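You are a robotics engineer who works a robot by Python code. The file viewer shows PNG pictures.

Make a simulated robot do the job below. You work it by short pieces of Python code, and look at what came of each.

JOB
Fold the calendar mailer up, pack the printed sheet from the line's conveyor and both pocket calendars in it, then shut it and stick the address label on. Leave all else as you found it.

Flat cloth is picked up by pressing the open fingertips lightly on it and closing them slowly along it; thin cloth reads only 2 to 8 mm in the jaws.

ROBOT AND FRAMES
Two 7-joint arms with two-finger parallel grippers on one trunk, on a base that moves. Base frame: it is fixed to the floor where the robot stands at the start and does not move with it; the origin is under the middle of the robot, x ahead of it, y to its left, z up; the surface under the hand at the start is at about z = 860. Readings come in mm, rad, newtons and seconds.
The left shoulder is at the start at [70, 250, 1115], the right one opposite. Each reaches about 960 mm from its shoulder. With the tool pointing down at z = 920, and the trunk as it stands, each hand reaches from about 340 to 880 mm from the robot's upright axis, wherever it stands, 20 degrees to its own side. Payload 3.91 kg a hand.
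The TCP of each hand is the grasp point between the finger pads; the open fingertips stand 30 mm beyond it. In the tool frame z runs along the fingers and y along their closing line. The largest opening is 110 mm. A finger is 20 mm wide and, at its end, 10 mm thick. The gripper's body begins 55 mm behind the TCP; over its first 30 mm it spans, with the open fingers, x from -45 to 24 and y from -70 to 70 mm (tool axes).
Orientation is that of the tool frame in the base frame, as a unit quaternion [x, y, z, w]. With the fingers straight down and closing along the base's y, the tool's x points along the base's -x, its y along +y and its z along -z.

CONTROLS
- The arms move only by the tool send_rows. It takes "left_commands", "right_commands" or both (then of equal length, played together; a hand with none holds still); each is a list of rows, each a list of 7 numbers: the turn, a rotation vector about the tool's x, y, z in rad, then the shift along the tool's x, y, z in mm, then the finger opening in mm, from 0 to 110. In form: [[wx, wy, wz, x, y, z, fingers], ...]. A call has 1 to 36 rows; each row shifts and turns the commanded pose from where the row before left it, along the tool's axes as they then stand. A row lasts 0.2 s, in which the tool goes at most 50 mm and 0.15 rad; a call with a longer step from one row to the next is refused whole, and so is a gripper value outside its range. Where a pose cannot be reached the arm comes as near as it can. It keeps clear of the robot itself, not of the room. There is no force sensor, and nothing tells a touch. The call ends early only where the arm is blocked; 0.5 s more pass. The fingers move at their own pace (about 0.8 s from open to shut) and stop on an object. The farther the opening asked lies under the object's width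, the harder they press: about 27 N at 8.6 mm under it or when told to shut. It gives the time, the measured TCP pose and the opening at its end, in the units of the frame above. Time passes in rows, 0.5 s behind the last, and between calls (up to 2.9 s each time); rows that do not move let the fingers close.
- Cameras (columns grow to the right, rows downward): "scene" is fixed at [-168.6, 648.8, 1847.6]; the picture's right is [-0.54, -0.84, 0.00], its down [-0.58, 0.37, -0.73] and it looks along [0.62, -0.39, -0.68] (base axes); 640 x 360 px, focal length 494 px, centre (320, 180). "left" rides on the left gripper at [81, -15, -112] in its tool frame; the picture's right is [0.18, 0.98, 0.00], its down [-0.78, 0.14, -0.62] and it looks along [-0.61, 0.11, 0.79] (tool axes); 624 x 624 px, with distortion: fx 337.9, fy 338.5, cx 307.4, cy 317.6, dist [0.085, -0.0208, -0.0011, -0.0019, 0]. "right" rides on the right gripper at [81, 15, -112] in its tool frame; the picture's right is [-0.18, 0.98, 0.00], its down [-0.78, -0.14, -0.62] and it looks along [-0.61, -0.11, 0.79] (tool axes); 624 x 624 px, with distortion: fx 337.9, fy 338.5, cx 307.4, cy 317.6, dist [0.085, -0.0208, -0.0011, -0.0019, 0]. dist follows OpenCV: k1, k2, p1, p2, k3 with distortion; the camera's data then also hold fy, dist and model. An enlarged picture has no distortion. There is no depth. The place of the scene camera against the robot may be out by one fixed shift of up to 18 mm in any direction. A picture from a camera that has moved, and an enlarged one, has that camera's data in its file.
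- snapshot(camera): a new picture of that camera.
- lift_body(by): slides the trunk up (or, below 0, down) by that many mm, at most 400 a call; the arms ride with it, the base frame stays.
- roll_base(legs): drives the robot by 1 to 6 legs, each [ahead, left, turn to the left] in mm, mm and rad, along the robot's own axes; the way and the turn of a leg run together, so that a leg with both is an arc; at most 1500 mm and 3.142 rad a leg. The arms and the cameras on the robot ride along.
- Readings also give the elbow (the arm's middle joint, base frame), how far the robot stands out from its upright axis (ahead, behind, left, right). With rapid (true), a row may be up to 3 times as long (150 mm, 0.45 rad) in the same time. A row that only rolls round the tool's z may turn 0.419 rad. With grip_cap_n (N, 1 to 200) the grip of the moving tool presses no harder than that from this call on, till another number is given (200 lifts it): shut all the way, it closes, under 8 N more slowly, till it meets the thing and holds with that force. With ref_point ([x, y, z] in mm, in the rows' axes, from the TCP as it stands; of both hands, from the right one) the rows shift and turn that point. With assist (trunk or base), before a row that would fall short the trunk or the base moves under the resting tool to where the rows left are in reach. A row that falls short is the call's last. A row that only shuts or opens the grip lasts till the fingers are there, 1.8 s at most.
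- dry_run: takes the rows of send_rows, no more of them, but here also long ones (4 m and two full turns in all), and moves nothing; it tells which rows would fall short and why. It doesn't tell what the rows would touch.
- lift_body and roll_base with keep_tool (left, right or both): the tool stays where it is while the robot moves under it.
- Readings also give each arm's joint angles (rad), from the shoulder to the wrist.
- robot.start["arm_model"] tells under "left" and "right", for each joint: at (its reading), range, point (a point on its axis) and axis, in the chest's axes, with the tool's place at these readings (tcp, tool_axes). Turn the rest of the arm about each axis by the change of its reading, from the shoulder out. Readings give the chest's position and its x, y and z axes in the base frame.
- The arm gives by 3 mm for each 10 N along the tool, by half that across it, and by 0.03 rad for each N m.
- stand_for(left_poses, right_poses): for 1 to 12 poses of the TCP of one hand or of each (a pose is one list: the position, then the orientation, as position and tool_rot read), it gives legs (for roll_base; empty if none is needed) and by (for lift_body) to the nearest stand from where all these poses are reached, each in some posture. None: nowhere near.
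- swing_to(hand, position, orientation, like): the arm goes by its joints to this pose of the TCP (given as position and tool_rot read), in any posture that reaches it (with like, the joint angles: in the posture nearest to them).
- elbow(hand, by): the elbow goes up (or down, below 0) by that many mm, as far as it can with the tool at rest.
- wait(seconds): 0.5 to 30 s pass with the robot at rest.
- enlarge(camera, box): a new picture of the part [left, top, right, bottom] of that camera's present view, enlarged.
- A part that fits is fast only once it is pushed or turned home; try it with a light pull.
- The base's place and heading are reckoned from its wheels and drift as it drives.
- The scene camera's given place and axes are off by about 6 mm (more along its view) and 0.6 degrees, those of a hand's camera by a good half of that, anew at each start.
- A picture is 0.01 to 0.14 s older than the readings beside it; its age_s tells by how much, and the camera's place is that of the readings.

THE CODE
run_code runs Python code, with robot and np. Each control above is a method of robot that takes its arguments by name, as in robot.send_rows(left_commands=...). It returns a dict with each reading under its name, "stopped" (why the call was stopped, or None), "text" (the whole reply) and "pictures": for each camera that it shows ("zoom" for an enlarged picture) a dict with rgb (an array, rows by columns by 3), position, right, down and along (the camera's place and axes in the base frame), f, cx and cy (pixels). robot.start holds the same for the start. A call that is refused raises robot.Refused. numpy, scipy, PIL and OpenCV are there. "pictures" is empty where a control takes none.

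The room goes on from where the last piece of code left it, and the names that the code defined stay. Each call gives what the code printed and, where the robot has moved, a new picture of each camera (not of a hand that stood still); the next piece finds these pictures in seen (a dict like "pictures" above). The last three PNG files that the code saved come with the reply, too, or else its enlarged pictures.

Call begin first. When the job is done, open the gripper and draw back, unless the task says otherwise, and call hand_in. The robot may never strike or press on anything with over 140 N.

Request:
begin()

```text
The code runs in /workdir/runs/start0.
clock: 0.0
left_position: [499.2, 450.1, 1075.4]
left_tool_rot: [0.0, 1.0, 0.0, -0.001]
left_finger_gap: 109.8
left_joint angles: [1.45, 1.257, -1.005, 1.861, 1.667, -2.011, 0.614]
left_elbow: [210.2, 625.4, 1108.0]
right_position: [672.6, -55.2, 1121.8]
right_tool_rot: [0.0, 1.0, 0.0, -0.001]
right_finger_gap: 110.1
right_joint angles: [1.749, 0.257, -1.316, 1.196, -1.518, 1.909, -2.173]
right_elbow: [454.0, -334.3, 1186.1]
trunk travel left (down, up): [-550.0, 390.0]
robot x, y, heading: [-4.4, -1.1, 0.002]
stands out: [728.0, 290.0, 705.0, 413.0]
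chest position: [4.5, 1.9, 1114.7]
chest axes: [[1.0, 0.0, -0.004], [0.0, 1.0, -0.0015], [0.004, 0.0015, 1.0]]
at 0 s; pictures: scene, right, left
```

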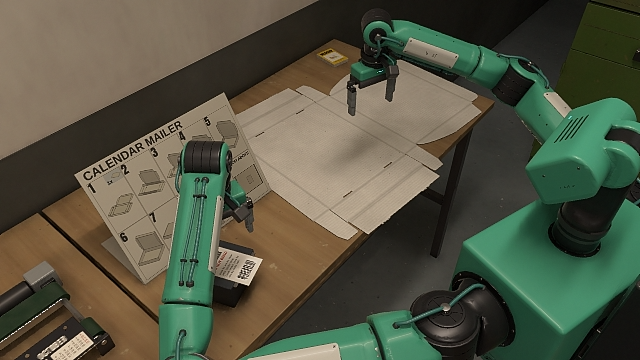

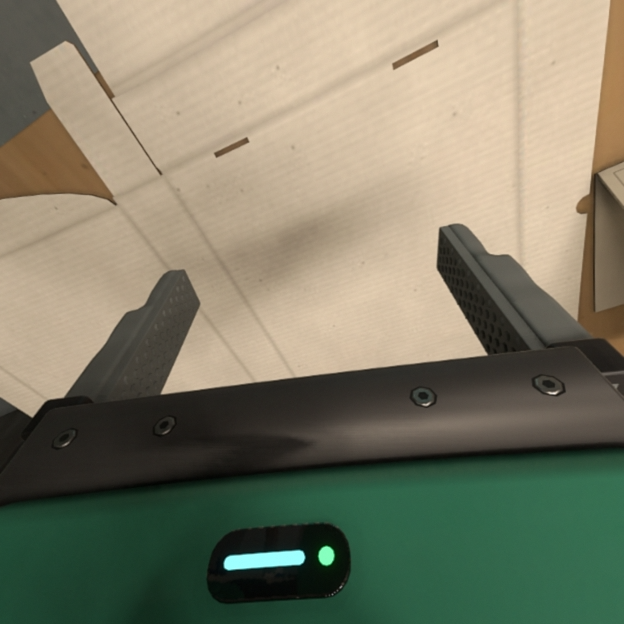

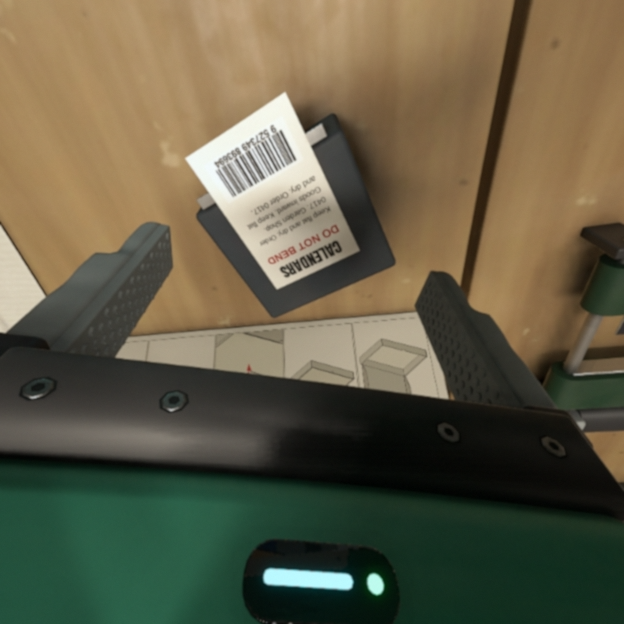

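```python
from PIL import Image
import os, json
print(os.getcwd())
print(robot.start.keys())
print(robot.start['arm_model'])
print(robot.start['text'])
def save(p,name):
    Image.fromarray(p['rgb']).save(name)
r=robot.enlarge(camera='scene', box=[60,80,280,290])
save(r['pictures']['zoom'],'a.png')
print({k:v for k,v in r['pictures']['zoom'].items() if k!='rgb'}, r['pictures']['zoom']['rgb'].shape)
r=robot.enlarge(camera='scene', box=[220,30,500,250])
save(r['pictures']['zoom'],'b.png')
r=robot.enlarge(camera='scene', box=[0,220,280,360])
save(r['pictures']['zoom'],'c.png')
```

```text
/workdir/runs/start0
dict_keys(['stopped', 'text', 'clock', 'left_position', 'left_tool_rot', 'left_finger_gap', 'left_joint angles', 'left_elbow', 'right_position', 'right_tool_rot', 'right_finger_gap', 'right_joint angles', 'right_elbow', 'trunk travel left (down, up)', 'robot x, y, heading', 'stands out', 'chest position', 'chest axes', 'pictures', 'arm_model'])
{'left': {'at': [1.45037, 1.25664, -1.00531, 1.8607, 1.66679, -2.01097, 0.61453], 'range': [[-1.15192, 2.96706], [-0.40143, 2.56563], [-2.56563, 2.56563], [0.03491, 2.51327], [-2.86234, 2.86234], [-2.00713, 2.00713], [-3.00197, 3.00197]], 'point': [[65.6, 172.7, 0.9], [65.6, 248.3, 1.0], [102.4, 362.5, -3.2], [205.5, 623.5, -4.0], [303.5, 578.4, 48.7], [488.7, 447.0, 156.9], [489.1, 447.1, 101.9]], 'axis': [[0.0, -1.0, -0.0015], [0.1161, -0.0015, 0.9932], [-0.3069, -0.9511, 0.0345], [0.4081, -0.1642, -0.8981], [-0.7362, 0.5225, -0.4301], [-0.5765, -0.8171, -0.0058], [-0.007, -0.0022, 1.0]], 'slides': [False, False, False, False, False, False, False], 'tcp': [490.0, 447.4, -33.1], 'tool_axes': [[-1.0, -0.0001, -0.007], [-0.0001, 1.0, 0.0022], [0.007, 0.0022, -1.0]]}, 'right': {'at': [1.74882, 0.25709, -1.31615, 1.1952, -1.51756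, 1.90922, -2.17259], 'range': [[-1.15192, 2.96706], [-0.40143, 2.56563], [-2.56563, 2.56563], [0.03491, 2.51327], [-2.86234, 2.86234], [-2.00713, 2.00713], [-3.00197, 3.00197]], 'point': [[65.6, -176.1, 0.3], [65.6, -251.7, 0.2], [179.7, -282.2, 21.2], [450.0, -334.8, 76.0], [529.2, -254.4, 117.0], [662.9, -58.9, 201.8], [663.3, -58.8, 146.8]], 'axis': [[0.0, -1.0, -0.0015], [0.181, 0.0015, -0.9835], [0.9512, -0.2545, 0.1746], [-0.2381, -0.245, 0.9398], [0.5316, 0.7769, 0.3373], [-0.8243, 0.5661, -0.0047], [0.007, 0.002, -1.0]], 'slides': [False, False, False, False, False, False, False], 'tcp': [664.2, -58.5, 11.8], 'tool_axes': [[-1.0, 0.0, -0.007], [0.0, 1.0, 0.002], [0.007, 0.002, -1.0]]}}
clock: 0.0
left_position: [499.2, 450.1, 1075.4]
left_tool_rot: [0.0, 1.0, 0.0, -0.001]
left_finger_gap: 109.8
left_joint angles: [1.45, 1.257, -1.005, 1.861, 1.667, -2.011, 0.614]
left_elbow: [210.2, 625.4, 1108.0]
right_position: [672.6, -55.2, 1121.8]
right_tool_rot: [0.0, 1.0, 0.0, -0.001]
right_finger_gap: 110.1
right_joint angles: [1.749, 0.257, -1.316, 1.196, -1.518, 1.909, -2.173]
right_elbow: [454.0, -334.3, 1186.1]
trunk travel left (down, up): [-550.0, 390.0]
robot x, y, heading: [-4.4, -1.1, 0.002]
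stands out: [728.0, 290.0, 705.0, 413.0]
chest position: [4.5, 1.9, 1114.7]
chest axes: [[1.0, 0.0, -0.004], [0.0, 1.0, -0.0015], [0.004, 0.0015, 1.0]]
{'position': array([-168.6,  648.8, 1847.6]), 'right': array([-0.5374, -0.8434,  0.    ]), 'down': array([-0.5761,  0.3671, -0.7303]), 'along': array([ 0.6159, -0.3924, -0.6831]), 'f': 847.8, 'cx': 548.6, 'cy': 171.4, 'age_s': 0.081} (360, 640, 3)
at 0 s; pictures: a.png, b.png, c.png
```

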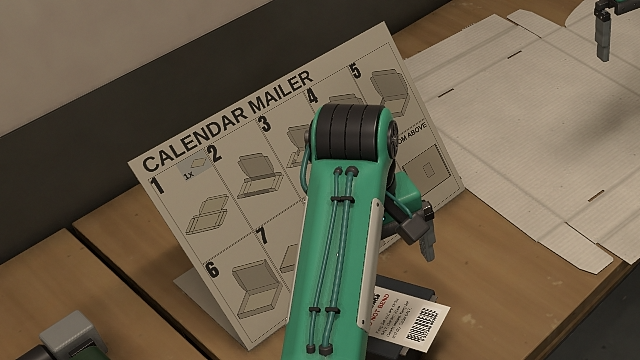

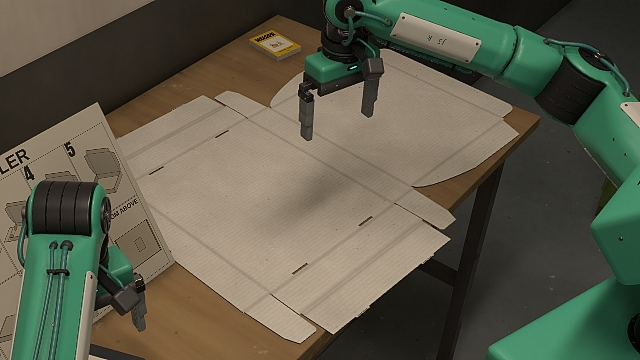

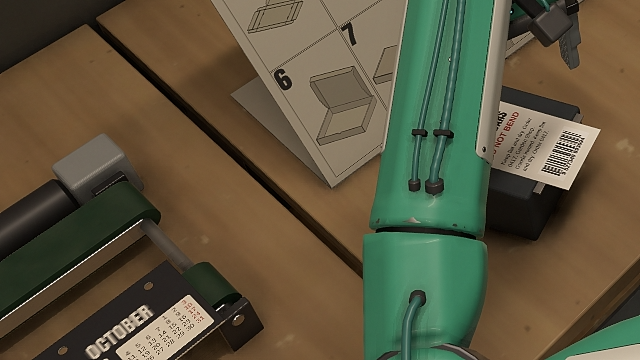

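```python
lib = r'''
import numpy as np, cv2
from PIL import Image, ImageDraw
from scipy.spatial.transform import Rotation as Rot, Slerp
np.set_printoptions(precision=3, suppress=True, linewidth=150)
S={}
def upd(r):
    for k,v in r.items():
        if k not in ('pictures','text'): S[k]=v
    if r.get('stopped'): print('STOPPED:', r['stopped'])
    return r
def pos(h): return np.array(S[h+'_position'],float)
def rot(h): return Rot.from_quat(S[h+'_tool_rot'])
def gap(h): return S[h+'_finger_gap']
G={'left':110,'right':110}
def save(p,name,scale=1):
    im=Image.fromarray(p['rgb'] if isinstance(p,dict) else p)
    if scale!=1: im=im.resize((int(im.width*scale),int(im.height*scale)),Image.LANCZOS)
    im.save(name)
def unit(v):
    v=np.array(v,float); return v/np.linalg.norm(v)
def frame(z,y=None,x=None):
    z=unit(z)
    if y is not None:
        y=np.array(y,float); y=unit(y-z*(y@z)); x=np.cross(y,z)
    else:
        x=np.array(x,float); x=unit(x-z*(x@z)); y=np.cross(z,x)
    return Rot.from_matrix(np.stack([x,y,z],1))
def down(yaw=0):
    return Rot.from_euler('z',yaw,degrees=True)*Rot.from_quat([0,1,0,0])
def interp(p0,R0,p1,R1,step=40,astep=0.12,n=None):
    d=np.linalg.norm(p1-p0); a=(R0.inv()*R1).magnitude()
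    if n is None: n=max(1,int(np.ceil(max(d/step,a/astep))))
    rv=(R0.inv()*R1).as_rotvec()
    return [(p0+(p1-p0)*i/n, R0*Rot.from_rotvec(rv*i/n)) for i in range(1,n+1)]
def torows(p0,R0,poses,gs):
    rows=[]
    for (p,R),g in zip(poses,gs):
        rows.append(list((R0.inv()*R).as_rotvec())+list(R0.inv().apply(p-p0))+[float(g)])
        p0,R0=p,R
    return [[float(x) for x in r] for r in rows]
def plan(h,wps,step=40,astep=0.12):
    p0,R0=pos(h),rot(h); poses=[];gs=[]; g=G[h]
    for w in wps:
        p=np.array(w[0],float) if w[0] is not None else p0
        R=w[1] if len(w)>1 and w[1] is not None else R0
        if len(w)>2 and w[2] is not None: g=w[2]
        seg=interp(p0,R0,p,R,step,astep)
        poses+=seg; gs+=[g]*len(seg); p0,R0=p,R
    return poses,gs
def st(h=None):
    for k in ([h] if h else ['left','right']):
        print(k,pos(k),'z',rot(k).apply([0,0,1]),'y',rot(k).apply([0,1,0]),'gap',gap(k),'q',np.array(S[k+'_joint angles']))
def path(h,wps,step=40,astep=0.12,quiet=False,**kw):
    poses,gs=plan(h,wps,step,astep)
    rows=torows(pos(h),rot(h),poses,gs)
    for i in range(0,len(rows),36):
        r=upd(robot.send_rows(**{h+'_commands':rows[i:i+36]},**kw))
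        G[h]=gs[min(i+35,len(gs)-1)]
        if r.get('stopped'): print(r['text']); break
    e=pos(h)-poses[-1][0]; ea=(rot(h).inv()*poses[-1][1]).magnitude()
    if not quiet: print(h,'at',pos(h),'err',e,'aerr %.3f'%ea,'gap',gap(h),'t',S['clock'])
    return r
def go(h,p=None,R=None,g=None,**kw):
    return path(h,[(p,R,g)],**kw)
def dry(h,wps,step=40,astep=0.12):
    p0,R0=pos(h),rot(h); poses=[]
    for w in wps:
        p=np.array(w[0],float) if w[0] is not None else p0
        R=w[1] if len(w)>1 and w[1] is not None else R0
        poses.append((p,R)); p0,R0=p,R
    rows=torows(pos(h),rot(h),poses,[G[h]]*len(poses))
    r=robot.dry_run(**{h+'_commands':rows})
    print(r['text']); return r
def grip(h,g,**kw):
    r=upd(robot.send_rows(**{h+'_commands':[[0,0,0,0,0,0,float(g)]]},**kw)); G[h]=g
    print(h,'gap',gap(h)); return r
def snap(c):
    return robot.snapshot(camera=c)['pictures'][c]
def zoom(c,box,name=None,scale=1):
    p=robot.enlarge(camera=c,box=[int(b) for b in box])['pictures']['zoom']
    if name: save(p,name,scale)
    return p
def Kd(p):
    K=np.array([[p['f'],0,p['cx']],[0,p.get('fy',p['f']),p['cy']],[0,0,1.]])
    d=np.array(p['dist'],float) if p.get('dist') is not None else np.zeros(5)
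    return K,d
def ray(p,u,v):
    K,d=Kd(p)
    x,y=cv2.undistortPoints(np.array([[[u,v]]],float),K,d)[0,0]
    return np.array(p['position'],float), unit(np.array(p['right'])*x+np.array(p['down'])*y+np.array(p['along']))
def hit(p,u,v,z=860):
    o,d=ray(p,u,v); return o+d*(z-o[2])/d[2]
def hitplane(p,u,v,p0,n):
    o,d=ray(p,u,v); n=np.array(n,float); return o+d*((np.array(p0)-o)@n)/(d@n)
def proj(p,X):
    X=np.atleast_2d(np.array(X,float))-np.array(p['position'])
    C=np.stack([X@np.array(p['right']),X@np.array(p['down']),X@np.array(p['along'])],1)
    K,d=Kd(p)
    return cv2.projectPoints(C,np.zeros(3),np.zeros(3),K,d)[0][:,0]
def tri(obs):
    A=np.zeros((3,3));b=np.zeros(3);rs=[]
    for p,u,v in obs:
        o,d=ray(p,u,v); M=np.eye(3)-np.outer(d,d); A+=M; b+=M@o; rs.append((o,M))
    X=np.linalg.solve(A,b)
    return X,[round(float(np.linalg.norm(M@(X-o))),1) for o,M in rs]
def ortho(p,x0,x1,y0,y1,z=860,s=2,name=None,grid=50):
    # top view: picture up = +x, picture left = +y
    xs=np.arange(x1,x0,-1/s); ys=np.arange(y1,y0,-1/s)
    Y,X=np.meshgrid(ys,xs)
    P=np.stack([X.ravel(),Y.ravel(),np.full(X.size,z)],1)-np.array(p['position'])
    C=np.stack([P@np.array(p['right']),P@np.array(p['down']),P@np.array(p['along'])],1)
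    K,d=Kd(p); x=C[:,0]/C[:,2]; y=C[:,1]/C[:,2]; r2=x*x+y*y
    k=1+d[0]*r2+d[1]*r2*r2
    xd=x*k+2*d[2]*x*y+d[3]*(r2+2*x*x); yd=y*k+d[2]*(r2+2*y*y)+2*d[3]*x*y
    u=K[0,0]*xd+K[0,2]; v=K[1,1]*yd+K[1,2]
    bad=(C[:,2]<1)|(r2>2.2); u[bad]=-10
    im=cv2.remap(p['rgb'],u.reshape(X.shape).astype(np.float32),v.reshape(X.shape).astype(np.float32),cv2.INTER_CUBIC)
    im=Image.fromarray(im)
    if grid:
        D=ImageDraw.Draw(im)
        for gx in range(int(np.ceil(x0/grid))*grid,int(x1)+1,grid):
            D.text((2,(x1-gx)*s-5),str(gx),fill=(255,0,0))
            for gy in range(int(np.ceil(y0/grid))*grid,int(y1)+1,grid):
                a,b=(y1-gy)*s,(x1-gx)*s
                D.line([a-3,b,a+3,b],fill=(255,0,0)); D.line([a,b-3,a,b+3],fill=(255,0,0))
        for gy in range(int(np.ceil(y0/grid))*grid,int(y1)+1,grid):
            D.text(((y1-gy)*s-10,2),str(gy),fill=(0,0,255))
    if name: im.save(name)
    return im
CAMP={'left':np.array([81,-15,-112.]),'right':np.array([81,15,-112.])}
CAMA={'left':unit([-0.61,0.11,0.79]),'right':unit([-0.61,-0.11,0.79])}
'''
open('lib.py','w').write(lib); exec(lib)
upd(robot.start)
P0=robot.start['pictures']
print({k:v for k,v in P0['left'].items() if k!='rgb'})
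sc=P0['scene']
for n,(u,v) in dict(cal=(333,56),c1=(348,240),c2=(368,233),c3=(440,176),c4=(289,88),card0=(144,284),card1=(270,190),tabc=(494,100),tabc2=(335,40),conv=(70,350)).items():
    print(n,hit(sc,u,v))
ortho(sc,250,1150,-650,1100,s=0.7,name='a.png',grid=100)
go('left',[400,520,1250],down(0))
st()
```

```text
{'position': array([ 417.3,  436. , 1189.7]), 'right': array([-0.178,  0.984, -0.001]), 'down': array([0.775, 0.142, 0.615]), 'along': array([ 0.606,  0.109, -0.788]), 'f': 337.9, 'cx': 307.4, 'cy': 317.6, 'fy': 338.5, 'dist': array([ 0.085, -0.021, -0.001, -0.002,  0.   ]), 'model': 'radial', 'age_s': 0.071}
cal [1305.446 -351.945  860.   ]
c1 [491.203 142.512 860.   ]
c2 [482.547  84.65  860.   ]
c3 [ 546.221 -226.278  860.   ]
c4 [1197.163  -87.212  860.   ]
card0 [641.137 631.077 860.   ]
card1 [763.411 224.677 860.   ]
tabc [ 740.429 -659.761  860.   ]
tabc2 [1412.709 -433.287  860.   ]
conv [560.379 818.156 860.   ]
left at [ 418.7  505.3 1216.1] err [ 18.7 -14.7 -33.9] aerr 0.004 gap 109.8 t 2.0
left [ 418.7  505.3 1216.1] z [-0.002 -0.004 -1.   ] y [-0.     1.    -0.004] gap 109.8 q [ 2.96   1.271 -2.4    1.77   2.012 -2.018  0.442]
right [ 673.6  -54.  1122.5] z [-0.002  0.    -1.   ] y [0. 1. 0.] gap 110.1 q [ 1.749  0.255 -1.318  1.19  -1.517  1.909 -2.175]
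at 2 s; pictures: scene, left, a.png
```

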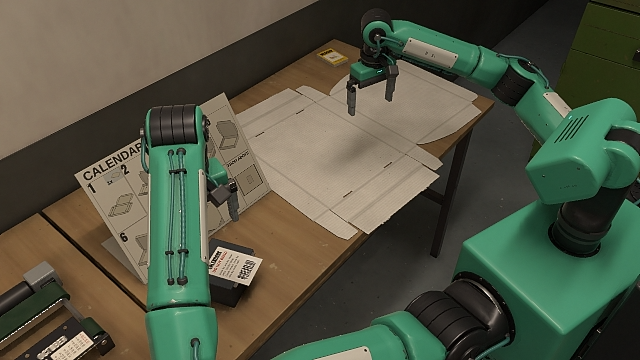

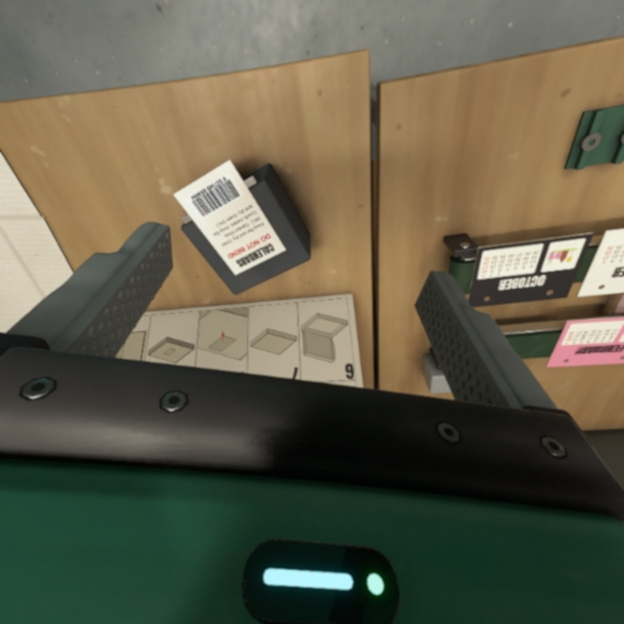

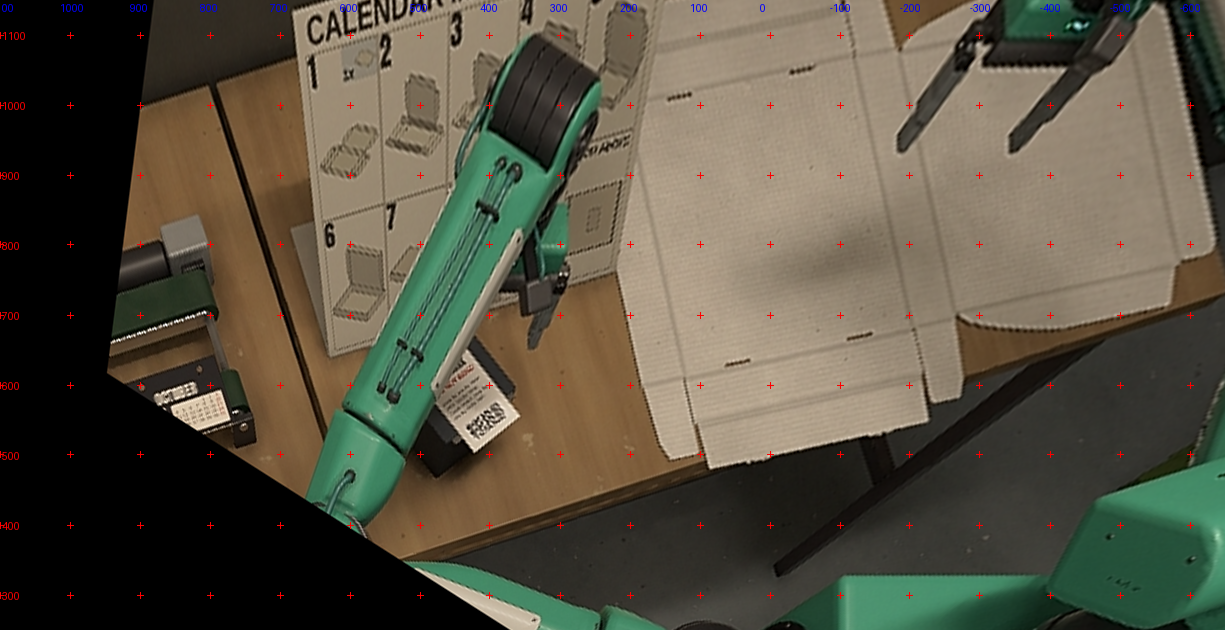

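```python
upd(robot.lift_body(by=150)); st()
R=frame([0.8,0.2,-0.55],y=[-0.25,1,0])
dry('left',[([520,380,1240],R)])
go('left',[520,380,1240],R); st('left')
```

```text
left [ 419.   506.  1366.3] z [-0.004 -0.002 -1.   ] y [-0.     1.    -0.002] gap 109.8 q [ 2.965  1.271 -2.403  1.772  2.012 -2.019  0.443]
right [ 673.9  -54.  1268.8] z [-0.002  0.    -1.   ] y [0. 1. 0.] gap 110.1 q [ 1.749  0.257 -1.318  1.192 -1.517  1.909 -2.175]
every row is in reach
left at [ 518.6  381.9 1241.7] err [-1.4  1.9  1.7] aerr 0.006 gap 109.8 t 6.6
left [ 518.6  381.9 1241.7] z [ 0.809  0.206 -0.551] y [-0.246  0.969  0.001] gap 109.8 q [ 2.368  1.379 -2.138  2.409  0.871 -1.321  1.349]
at 7 s; pictures: scene, right, left
```

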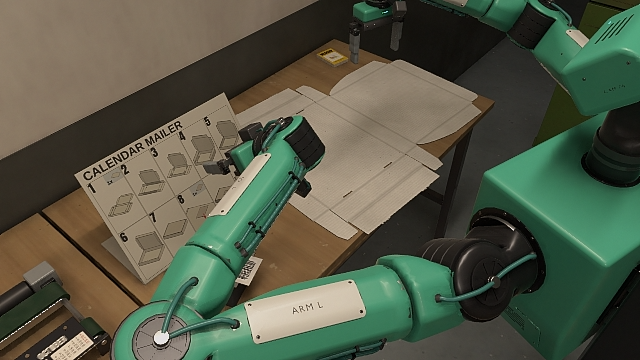

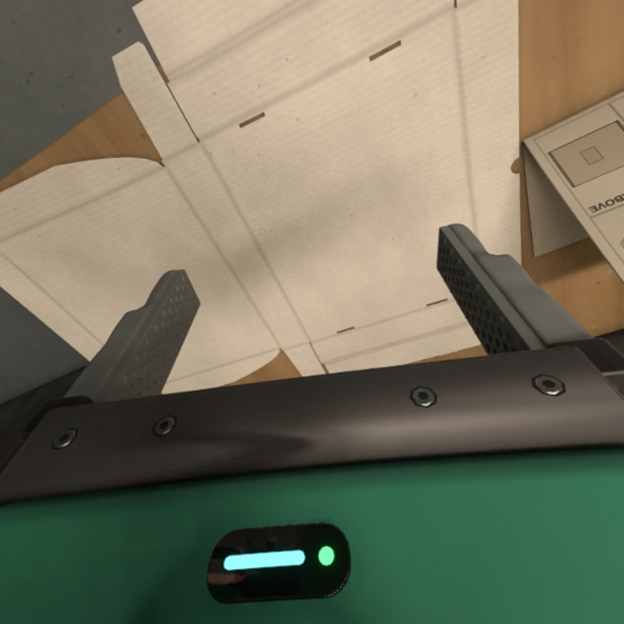

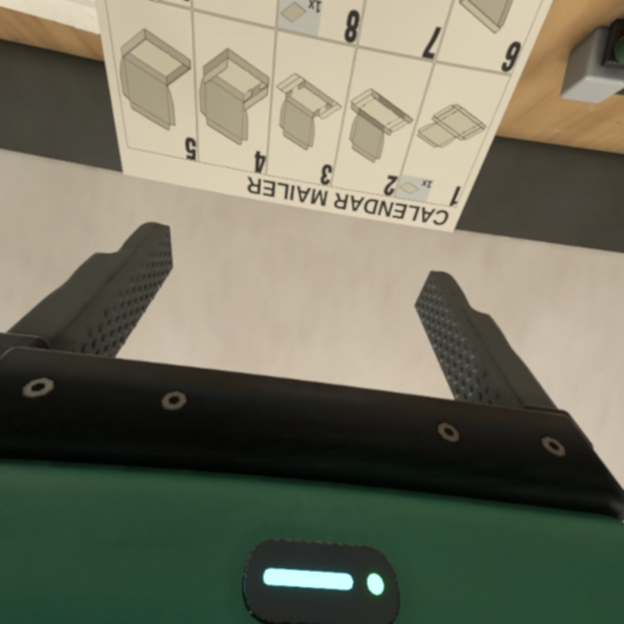

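```python
R=frame([0.52,0.14,-0.85],y=[-0.25,1,0])
go('left',[560,380,1190],R); st('left')
p=snap('left')
def rsave(p,name,scale=1):
    save(p['rgb'][::-1,::-1].copy(),name,scale)
rsave(p,'a.png',1.5)
```

```text
left at [ 561.1  377.7 1189.8] err [ 1.1 -2.3 -0.2] aerr 0.005 gap 109.8 t 7.9
left [ 561.1  377.7 1189.8] z [ 0.521  0.137 -0.843] y [-0.244  0.97   0.007] gap 109.8 q [ 2.306  1.19  -2.173  2.129  1.304 -1.281  1.19 ]
at 8 s; pictures: scene, left, a.png
```

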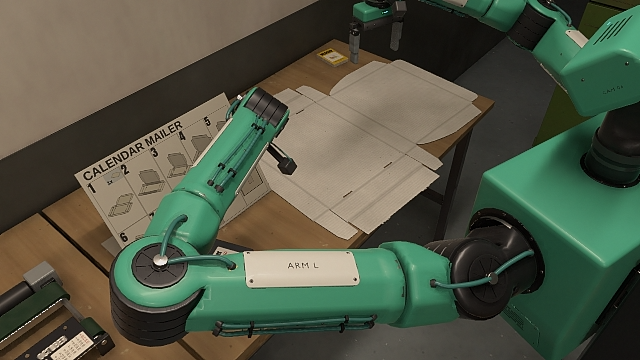

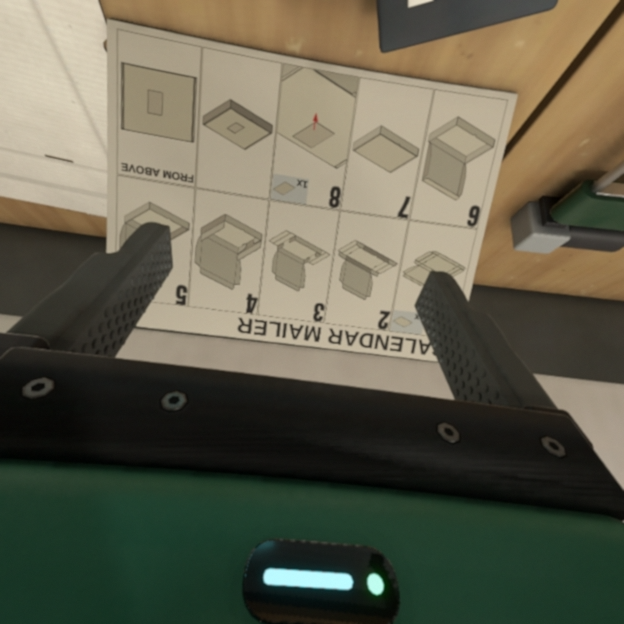

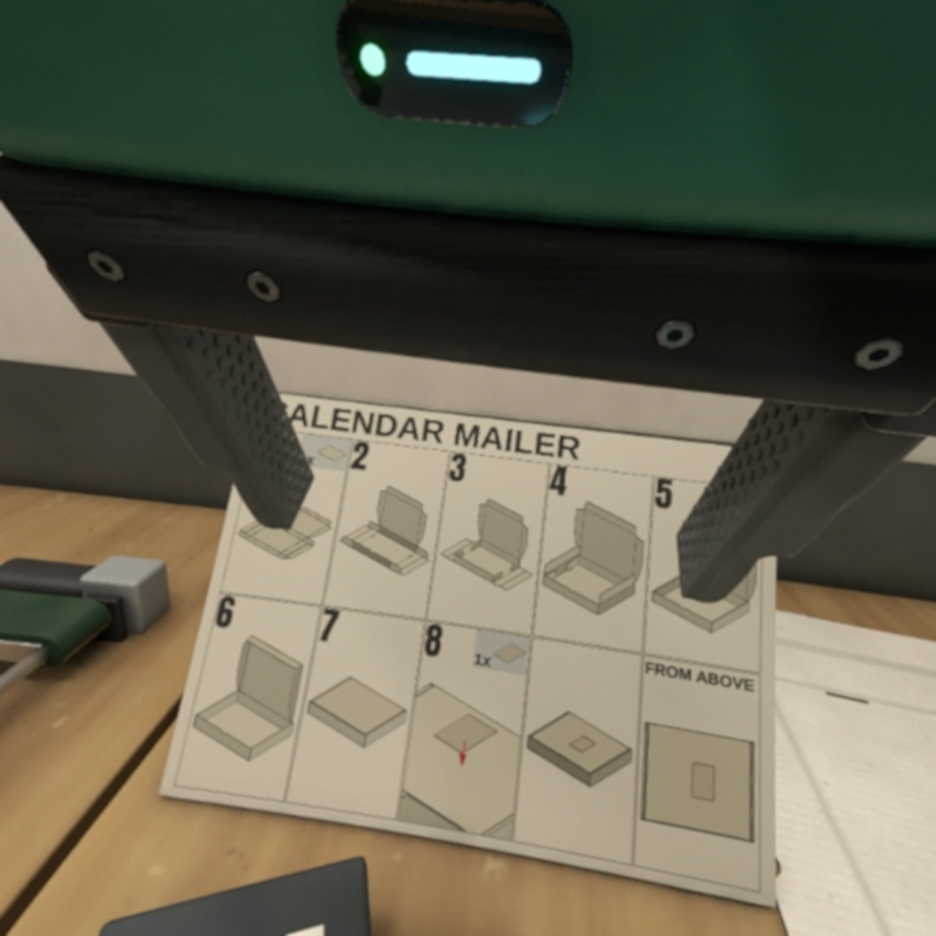

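```python
def zr(c,box,name,scale=1):
    p=zoom(c,box); rsave(p,name,scale); return p
zr('left',[260,200,410,330],'a.png',1.4)
zr('left',[170,190,290,310],'b.png',1.4)
zr('left',[105,30,365,215],'c.png',1.6)
```

```text
at 8 s; pictures: a.png, b.png, c.png
```

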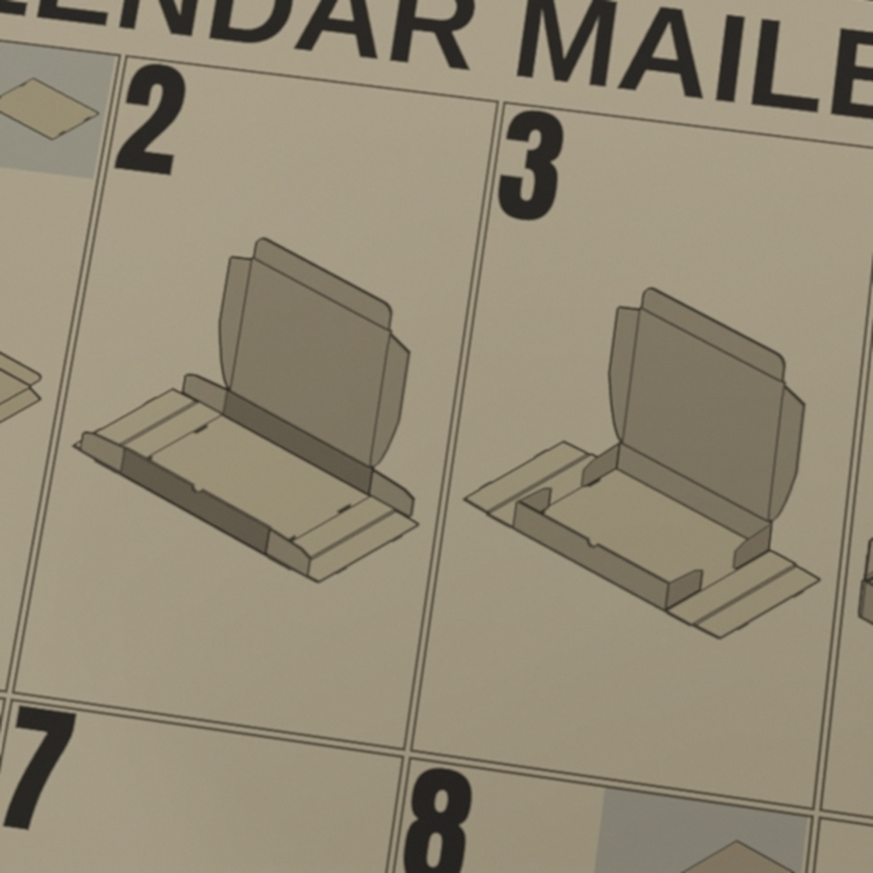

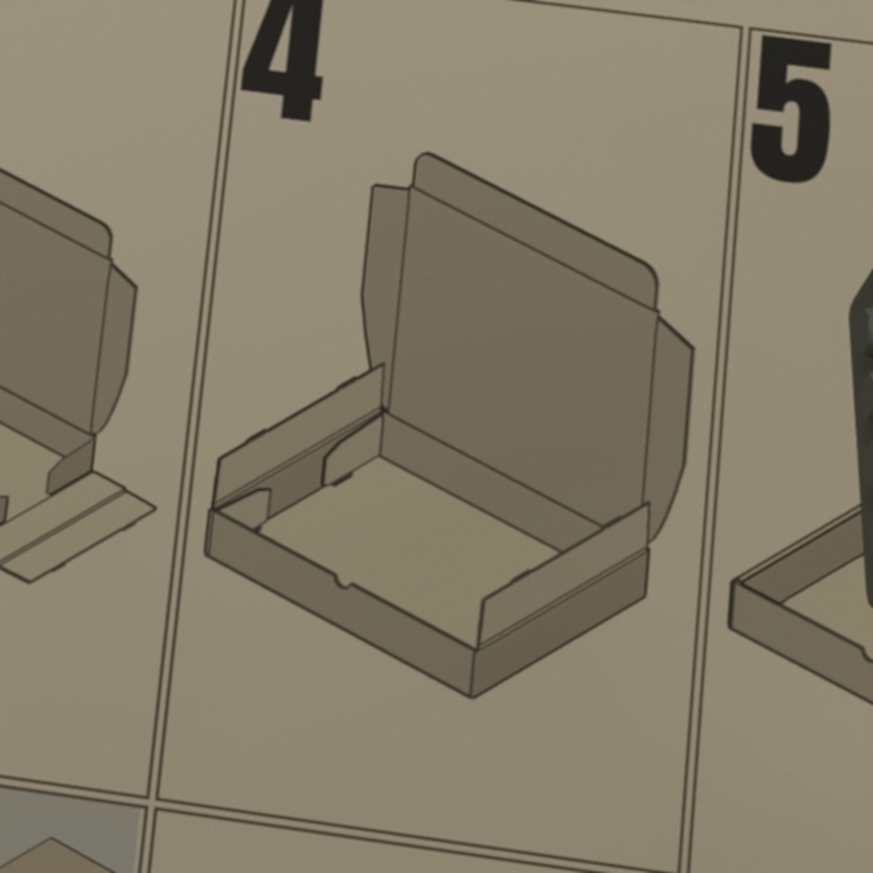

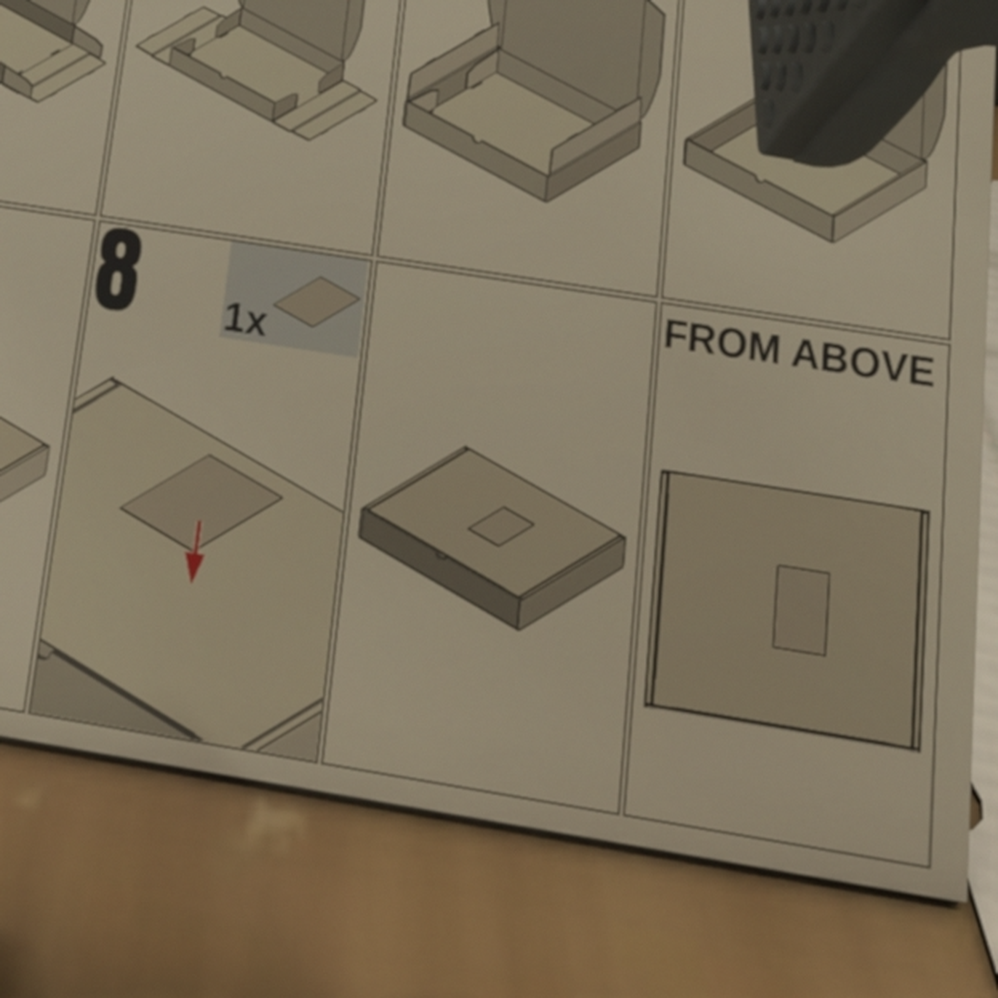

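```python
zr('left',[340,90,510,230],'a.png',1.4)
R=frame([0.7,0.18,-0.68],y=[-0.25,1,0])
go('left',[560,380,1200],R)
p=snap('left')
rsave(p,'b.png')
```

```text
left at [ 559.1  379.2 1201.9] err [-0.9 -0.8  1.9] aerr 0.010 gap 109.8 t 9.5
at 10 s; pictures: scene, left, a.png, b.png
```

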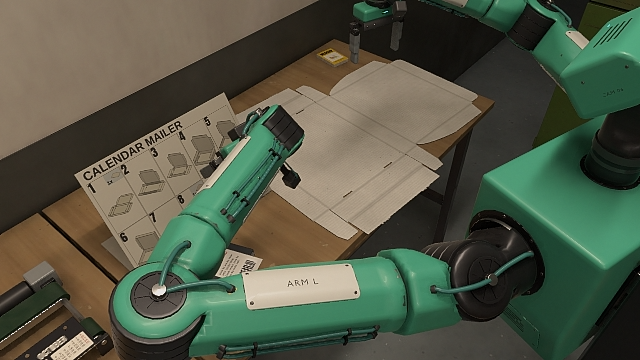

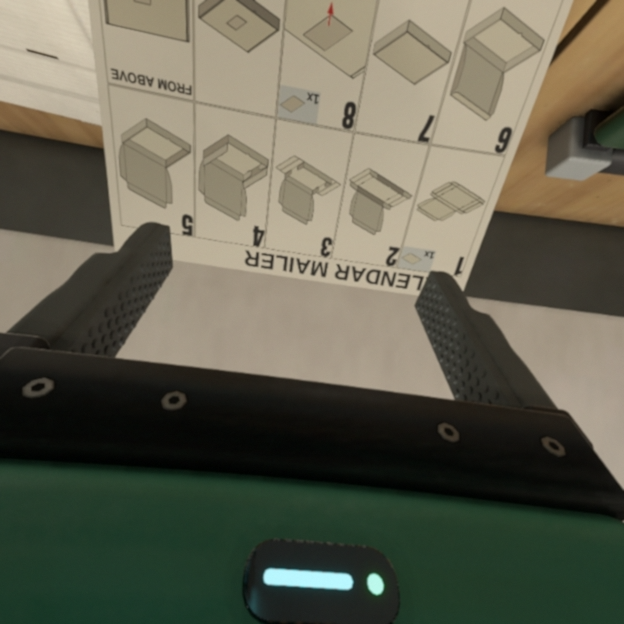

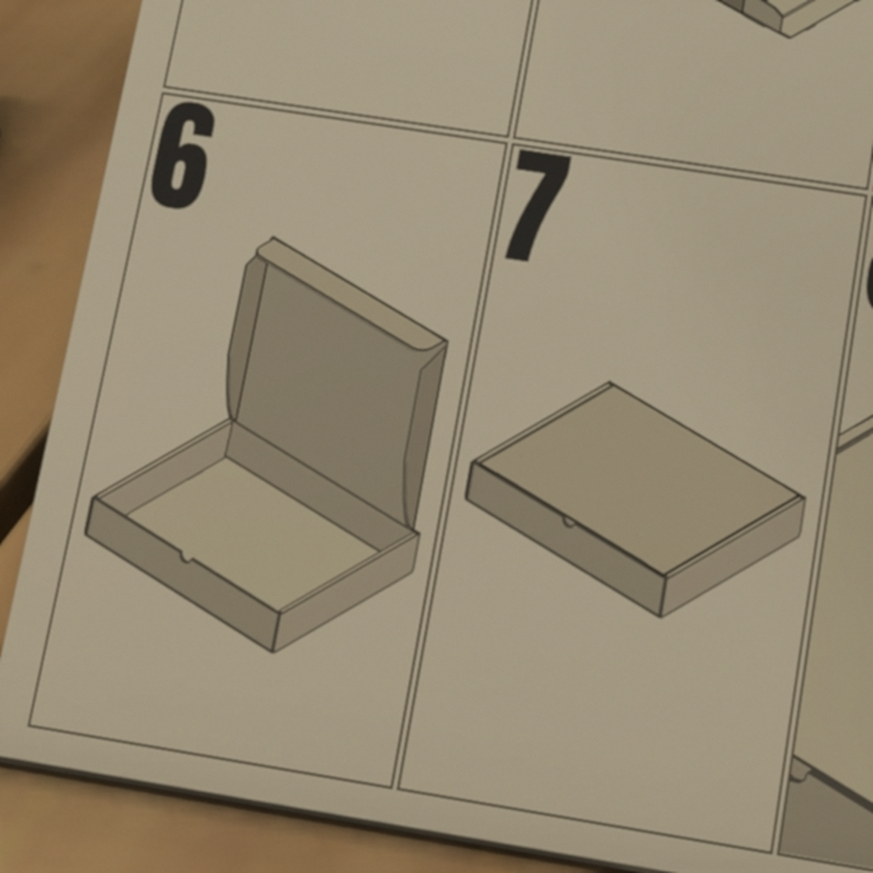

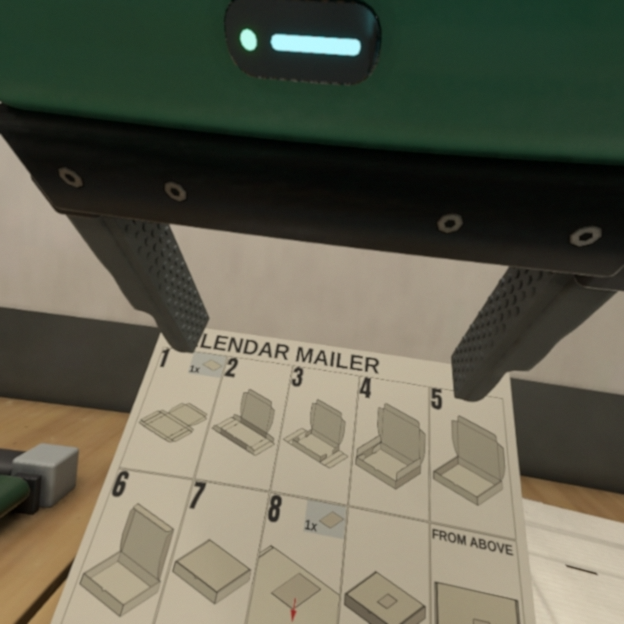

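```python
zr('left',[390,160,500,280],'a.png',1.2)
zr('left',[100,105,215,225],'b.png',1.2)
R=frame([0.0,0.35,-0.93],y=[-0.9,0.4,0])
dry('left',[([480,700,1250],R)])
go('left',[480,700,1250],R); st('left')
```

```text
every row is in reach
left at [ 479.2  696.9 1248.3] err [-0.8 -3.1 -1.7] aerr 0.009 gap 109.8 t 12.1
left [ 479.2  696.9 1248.3] z [ 0.007  0.348 -0.938] y [-0.924  0.36   0.127] gap 109.8 q [ 2.304  1.452 -1.963  1.559  1.272 -1.911  1.155]
at 12 s; pictures: scene, left, a.png, b.png
```

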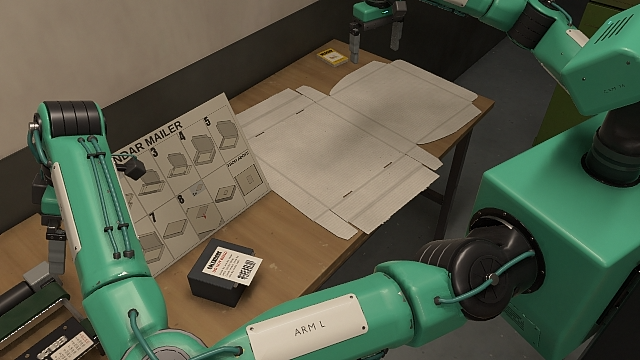

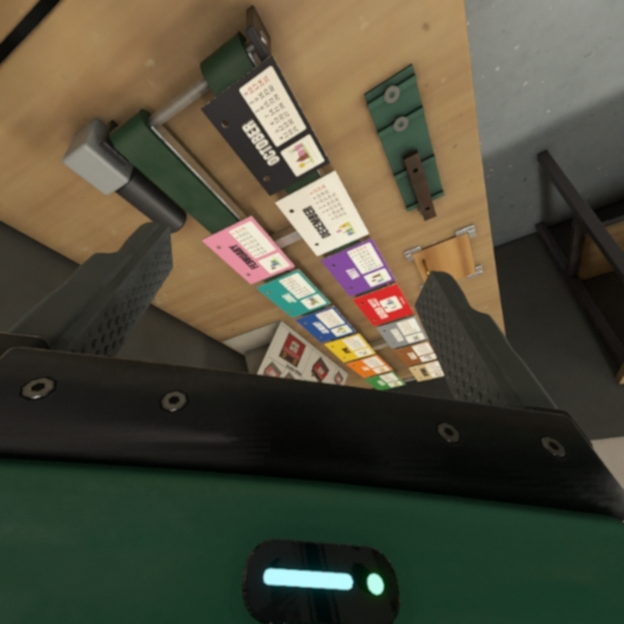

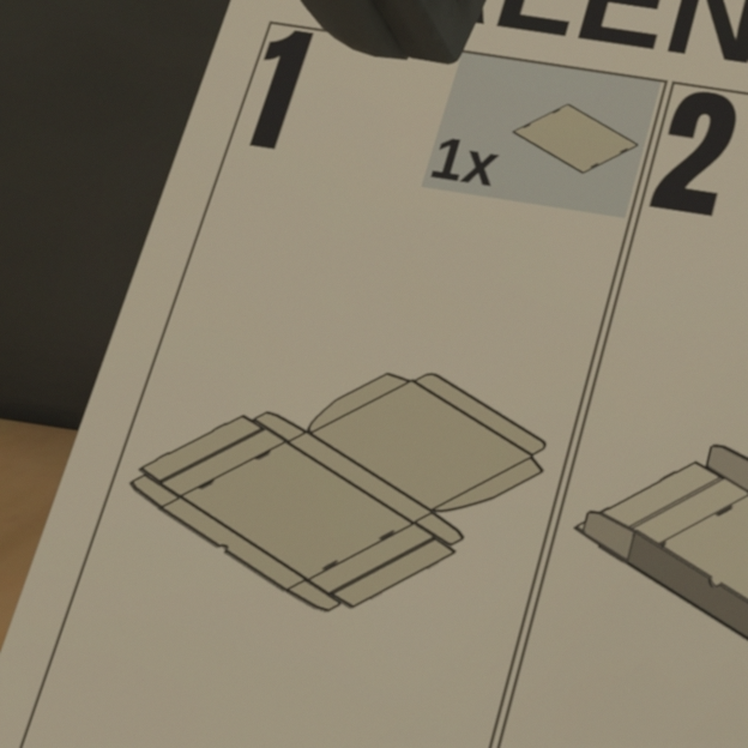

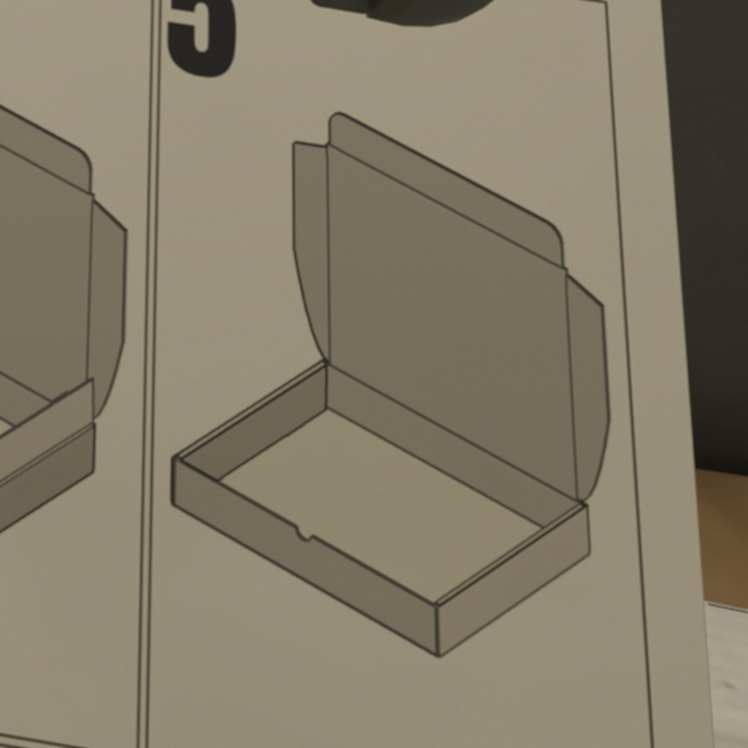

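```python
zr('left',[230,270,450,410],'a.png',1.4)
zr('left',[330,40,510,310],'b.png',1.2)
ortho(seen['left'],0,1000,650,2200,z=900,s=0.8,name='c.png',grid=100)
```

```text
at 12 s; pictures: a.png, b.png, c.png
```

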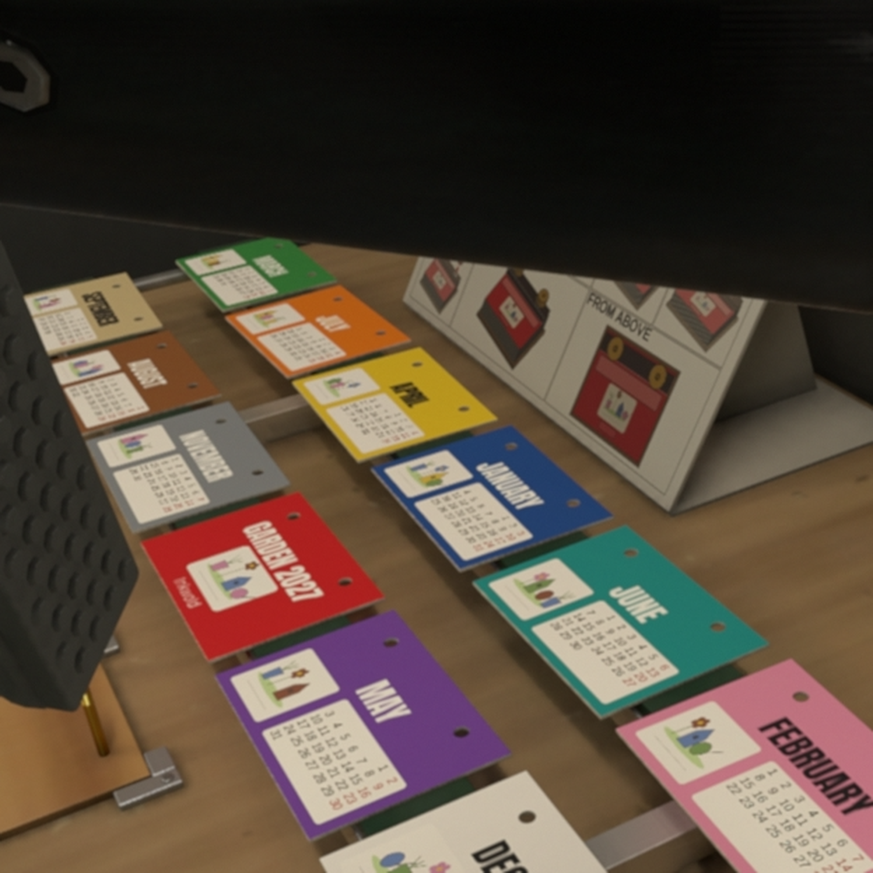

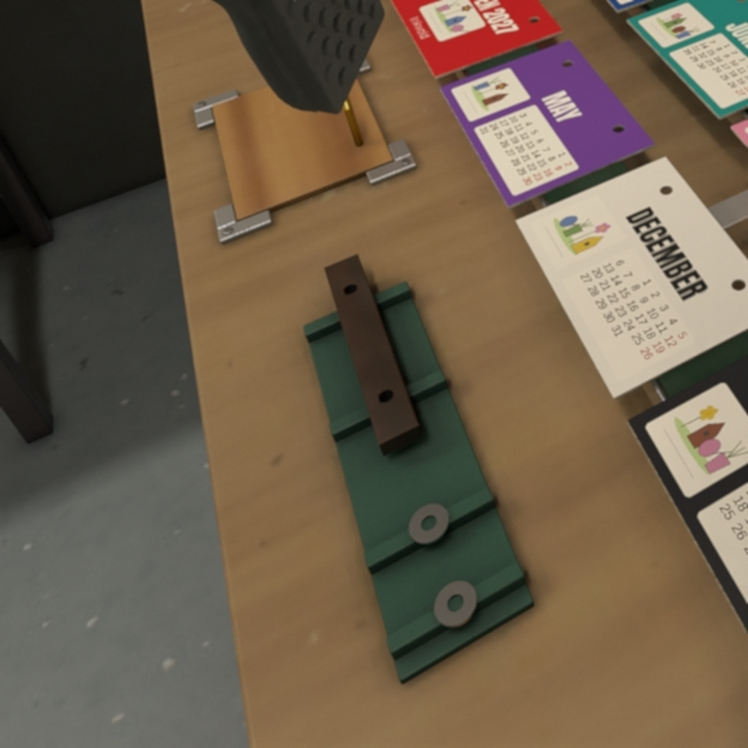

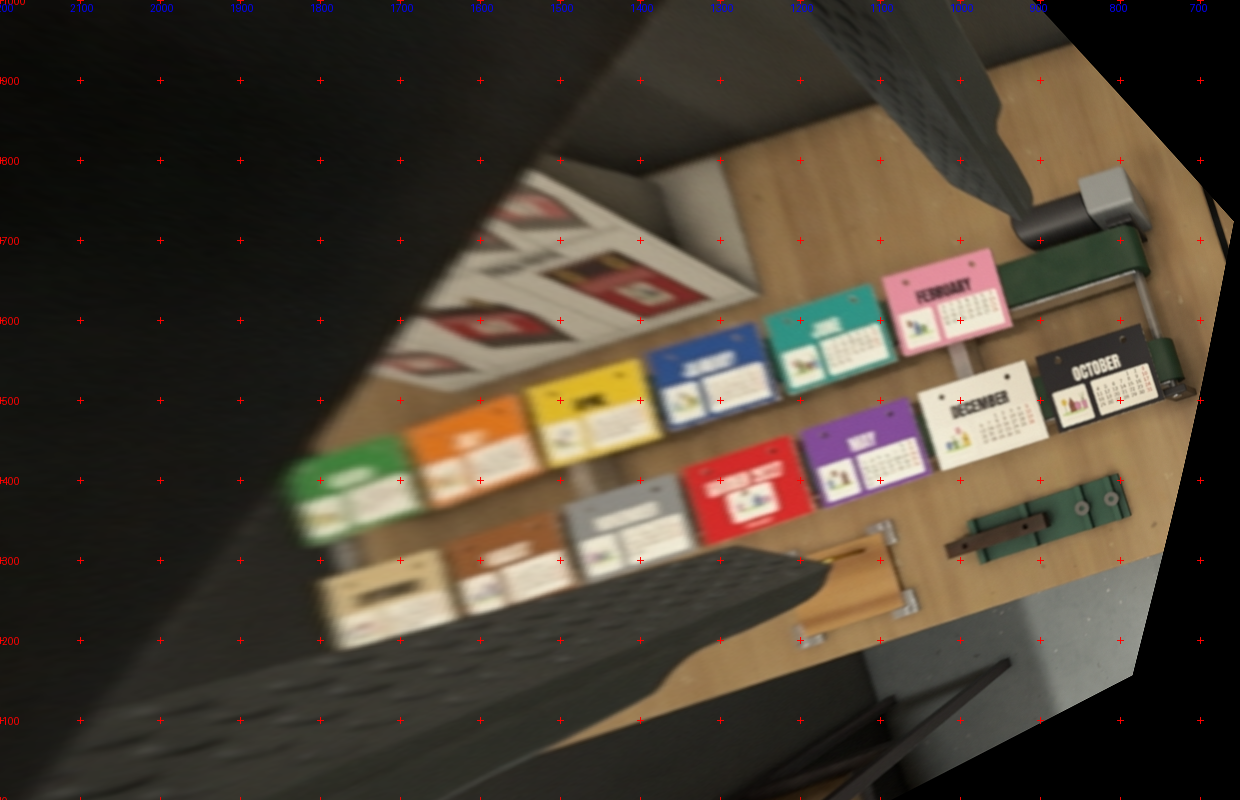

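```python
R=frame([-0.2,0.75,-0.6],y=[-1,-0.25,0])
dry('left',[([250,850,1300],R)])
go('left',[250,850,1300],R); st('left')
rsave(snap('left'),'a.png',1.4)
R=frame([0.3,-0.75,-0.6],y=[1,0.4,0])
dry('right',[([600,-500,1300],R)])
go('right',[600,-500,1300],R); st('right')
rsave(snap('right'),'b.png',1.4)
```

```text
every row is in reach
left at [ 248.   853.  1299.9] err [-2.   3.  -0.1] aerr 0.007 gap 109.8 t 15.1
left [ 248.   853.  1299.9] z [-0.205  0.767 -0.608] y [-0.967 -0.255  0.004] gap 109.8 q [ 1.84   1.897 -1.347  1.754  0.564 -1.937  1.227]
every row is in reach
right at [ 597.8 -503.2 1302.4] err [-2.2 -3.2  2.4] aerr 0.003 gap 110.1 t 18.7
right [ 597.8 -503.2 1302.4] z [ 0.297 -0.746 -0.596] y [0.929 0.369 0.001] gap 110.1 q [ 2.145  1.066 -1.915  1.82  -2.199  1.897 -1.44 ]
at 19 s; pictures: scene, right, left, a.png, b.png
```

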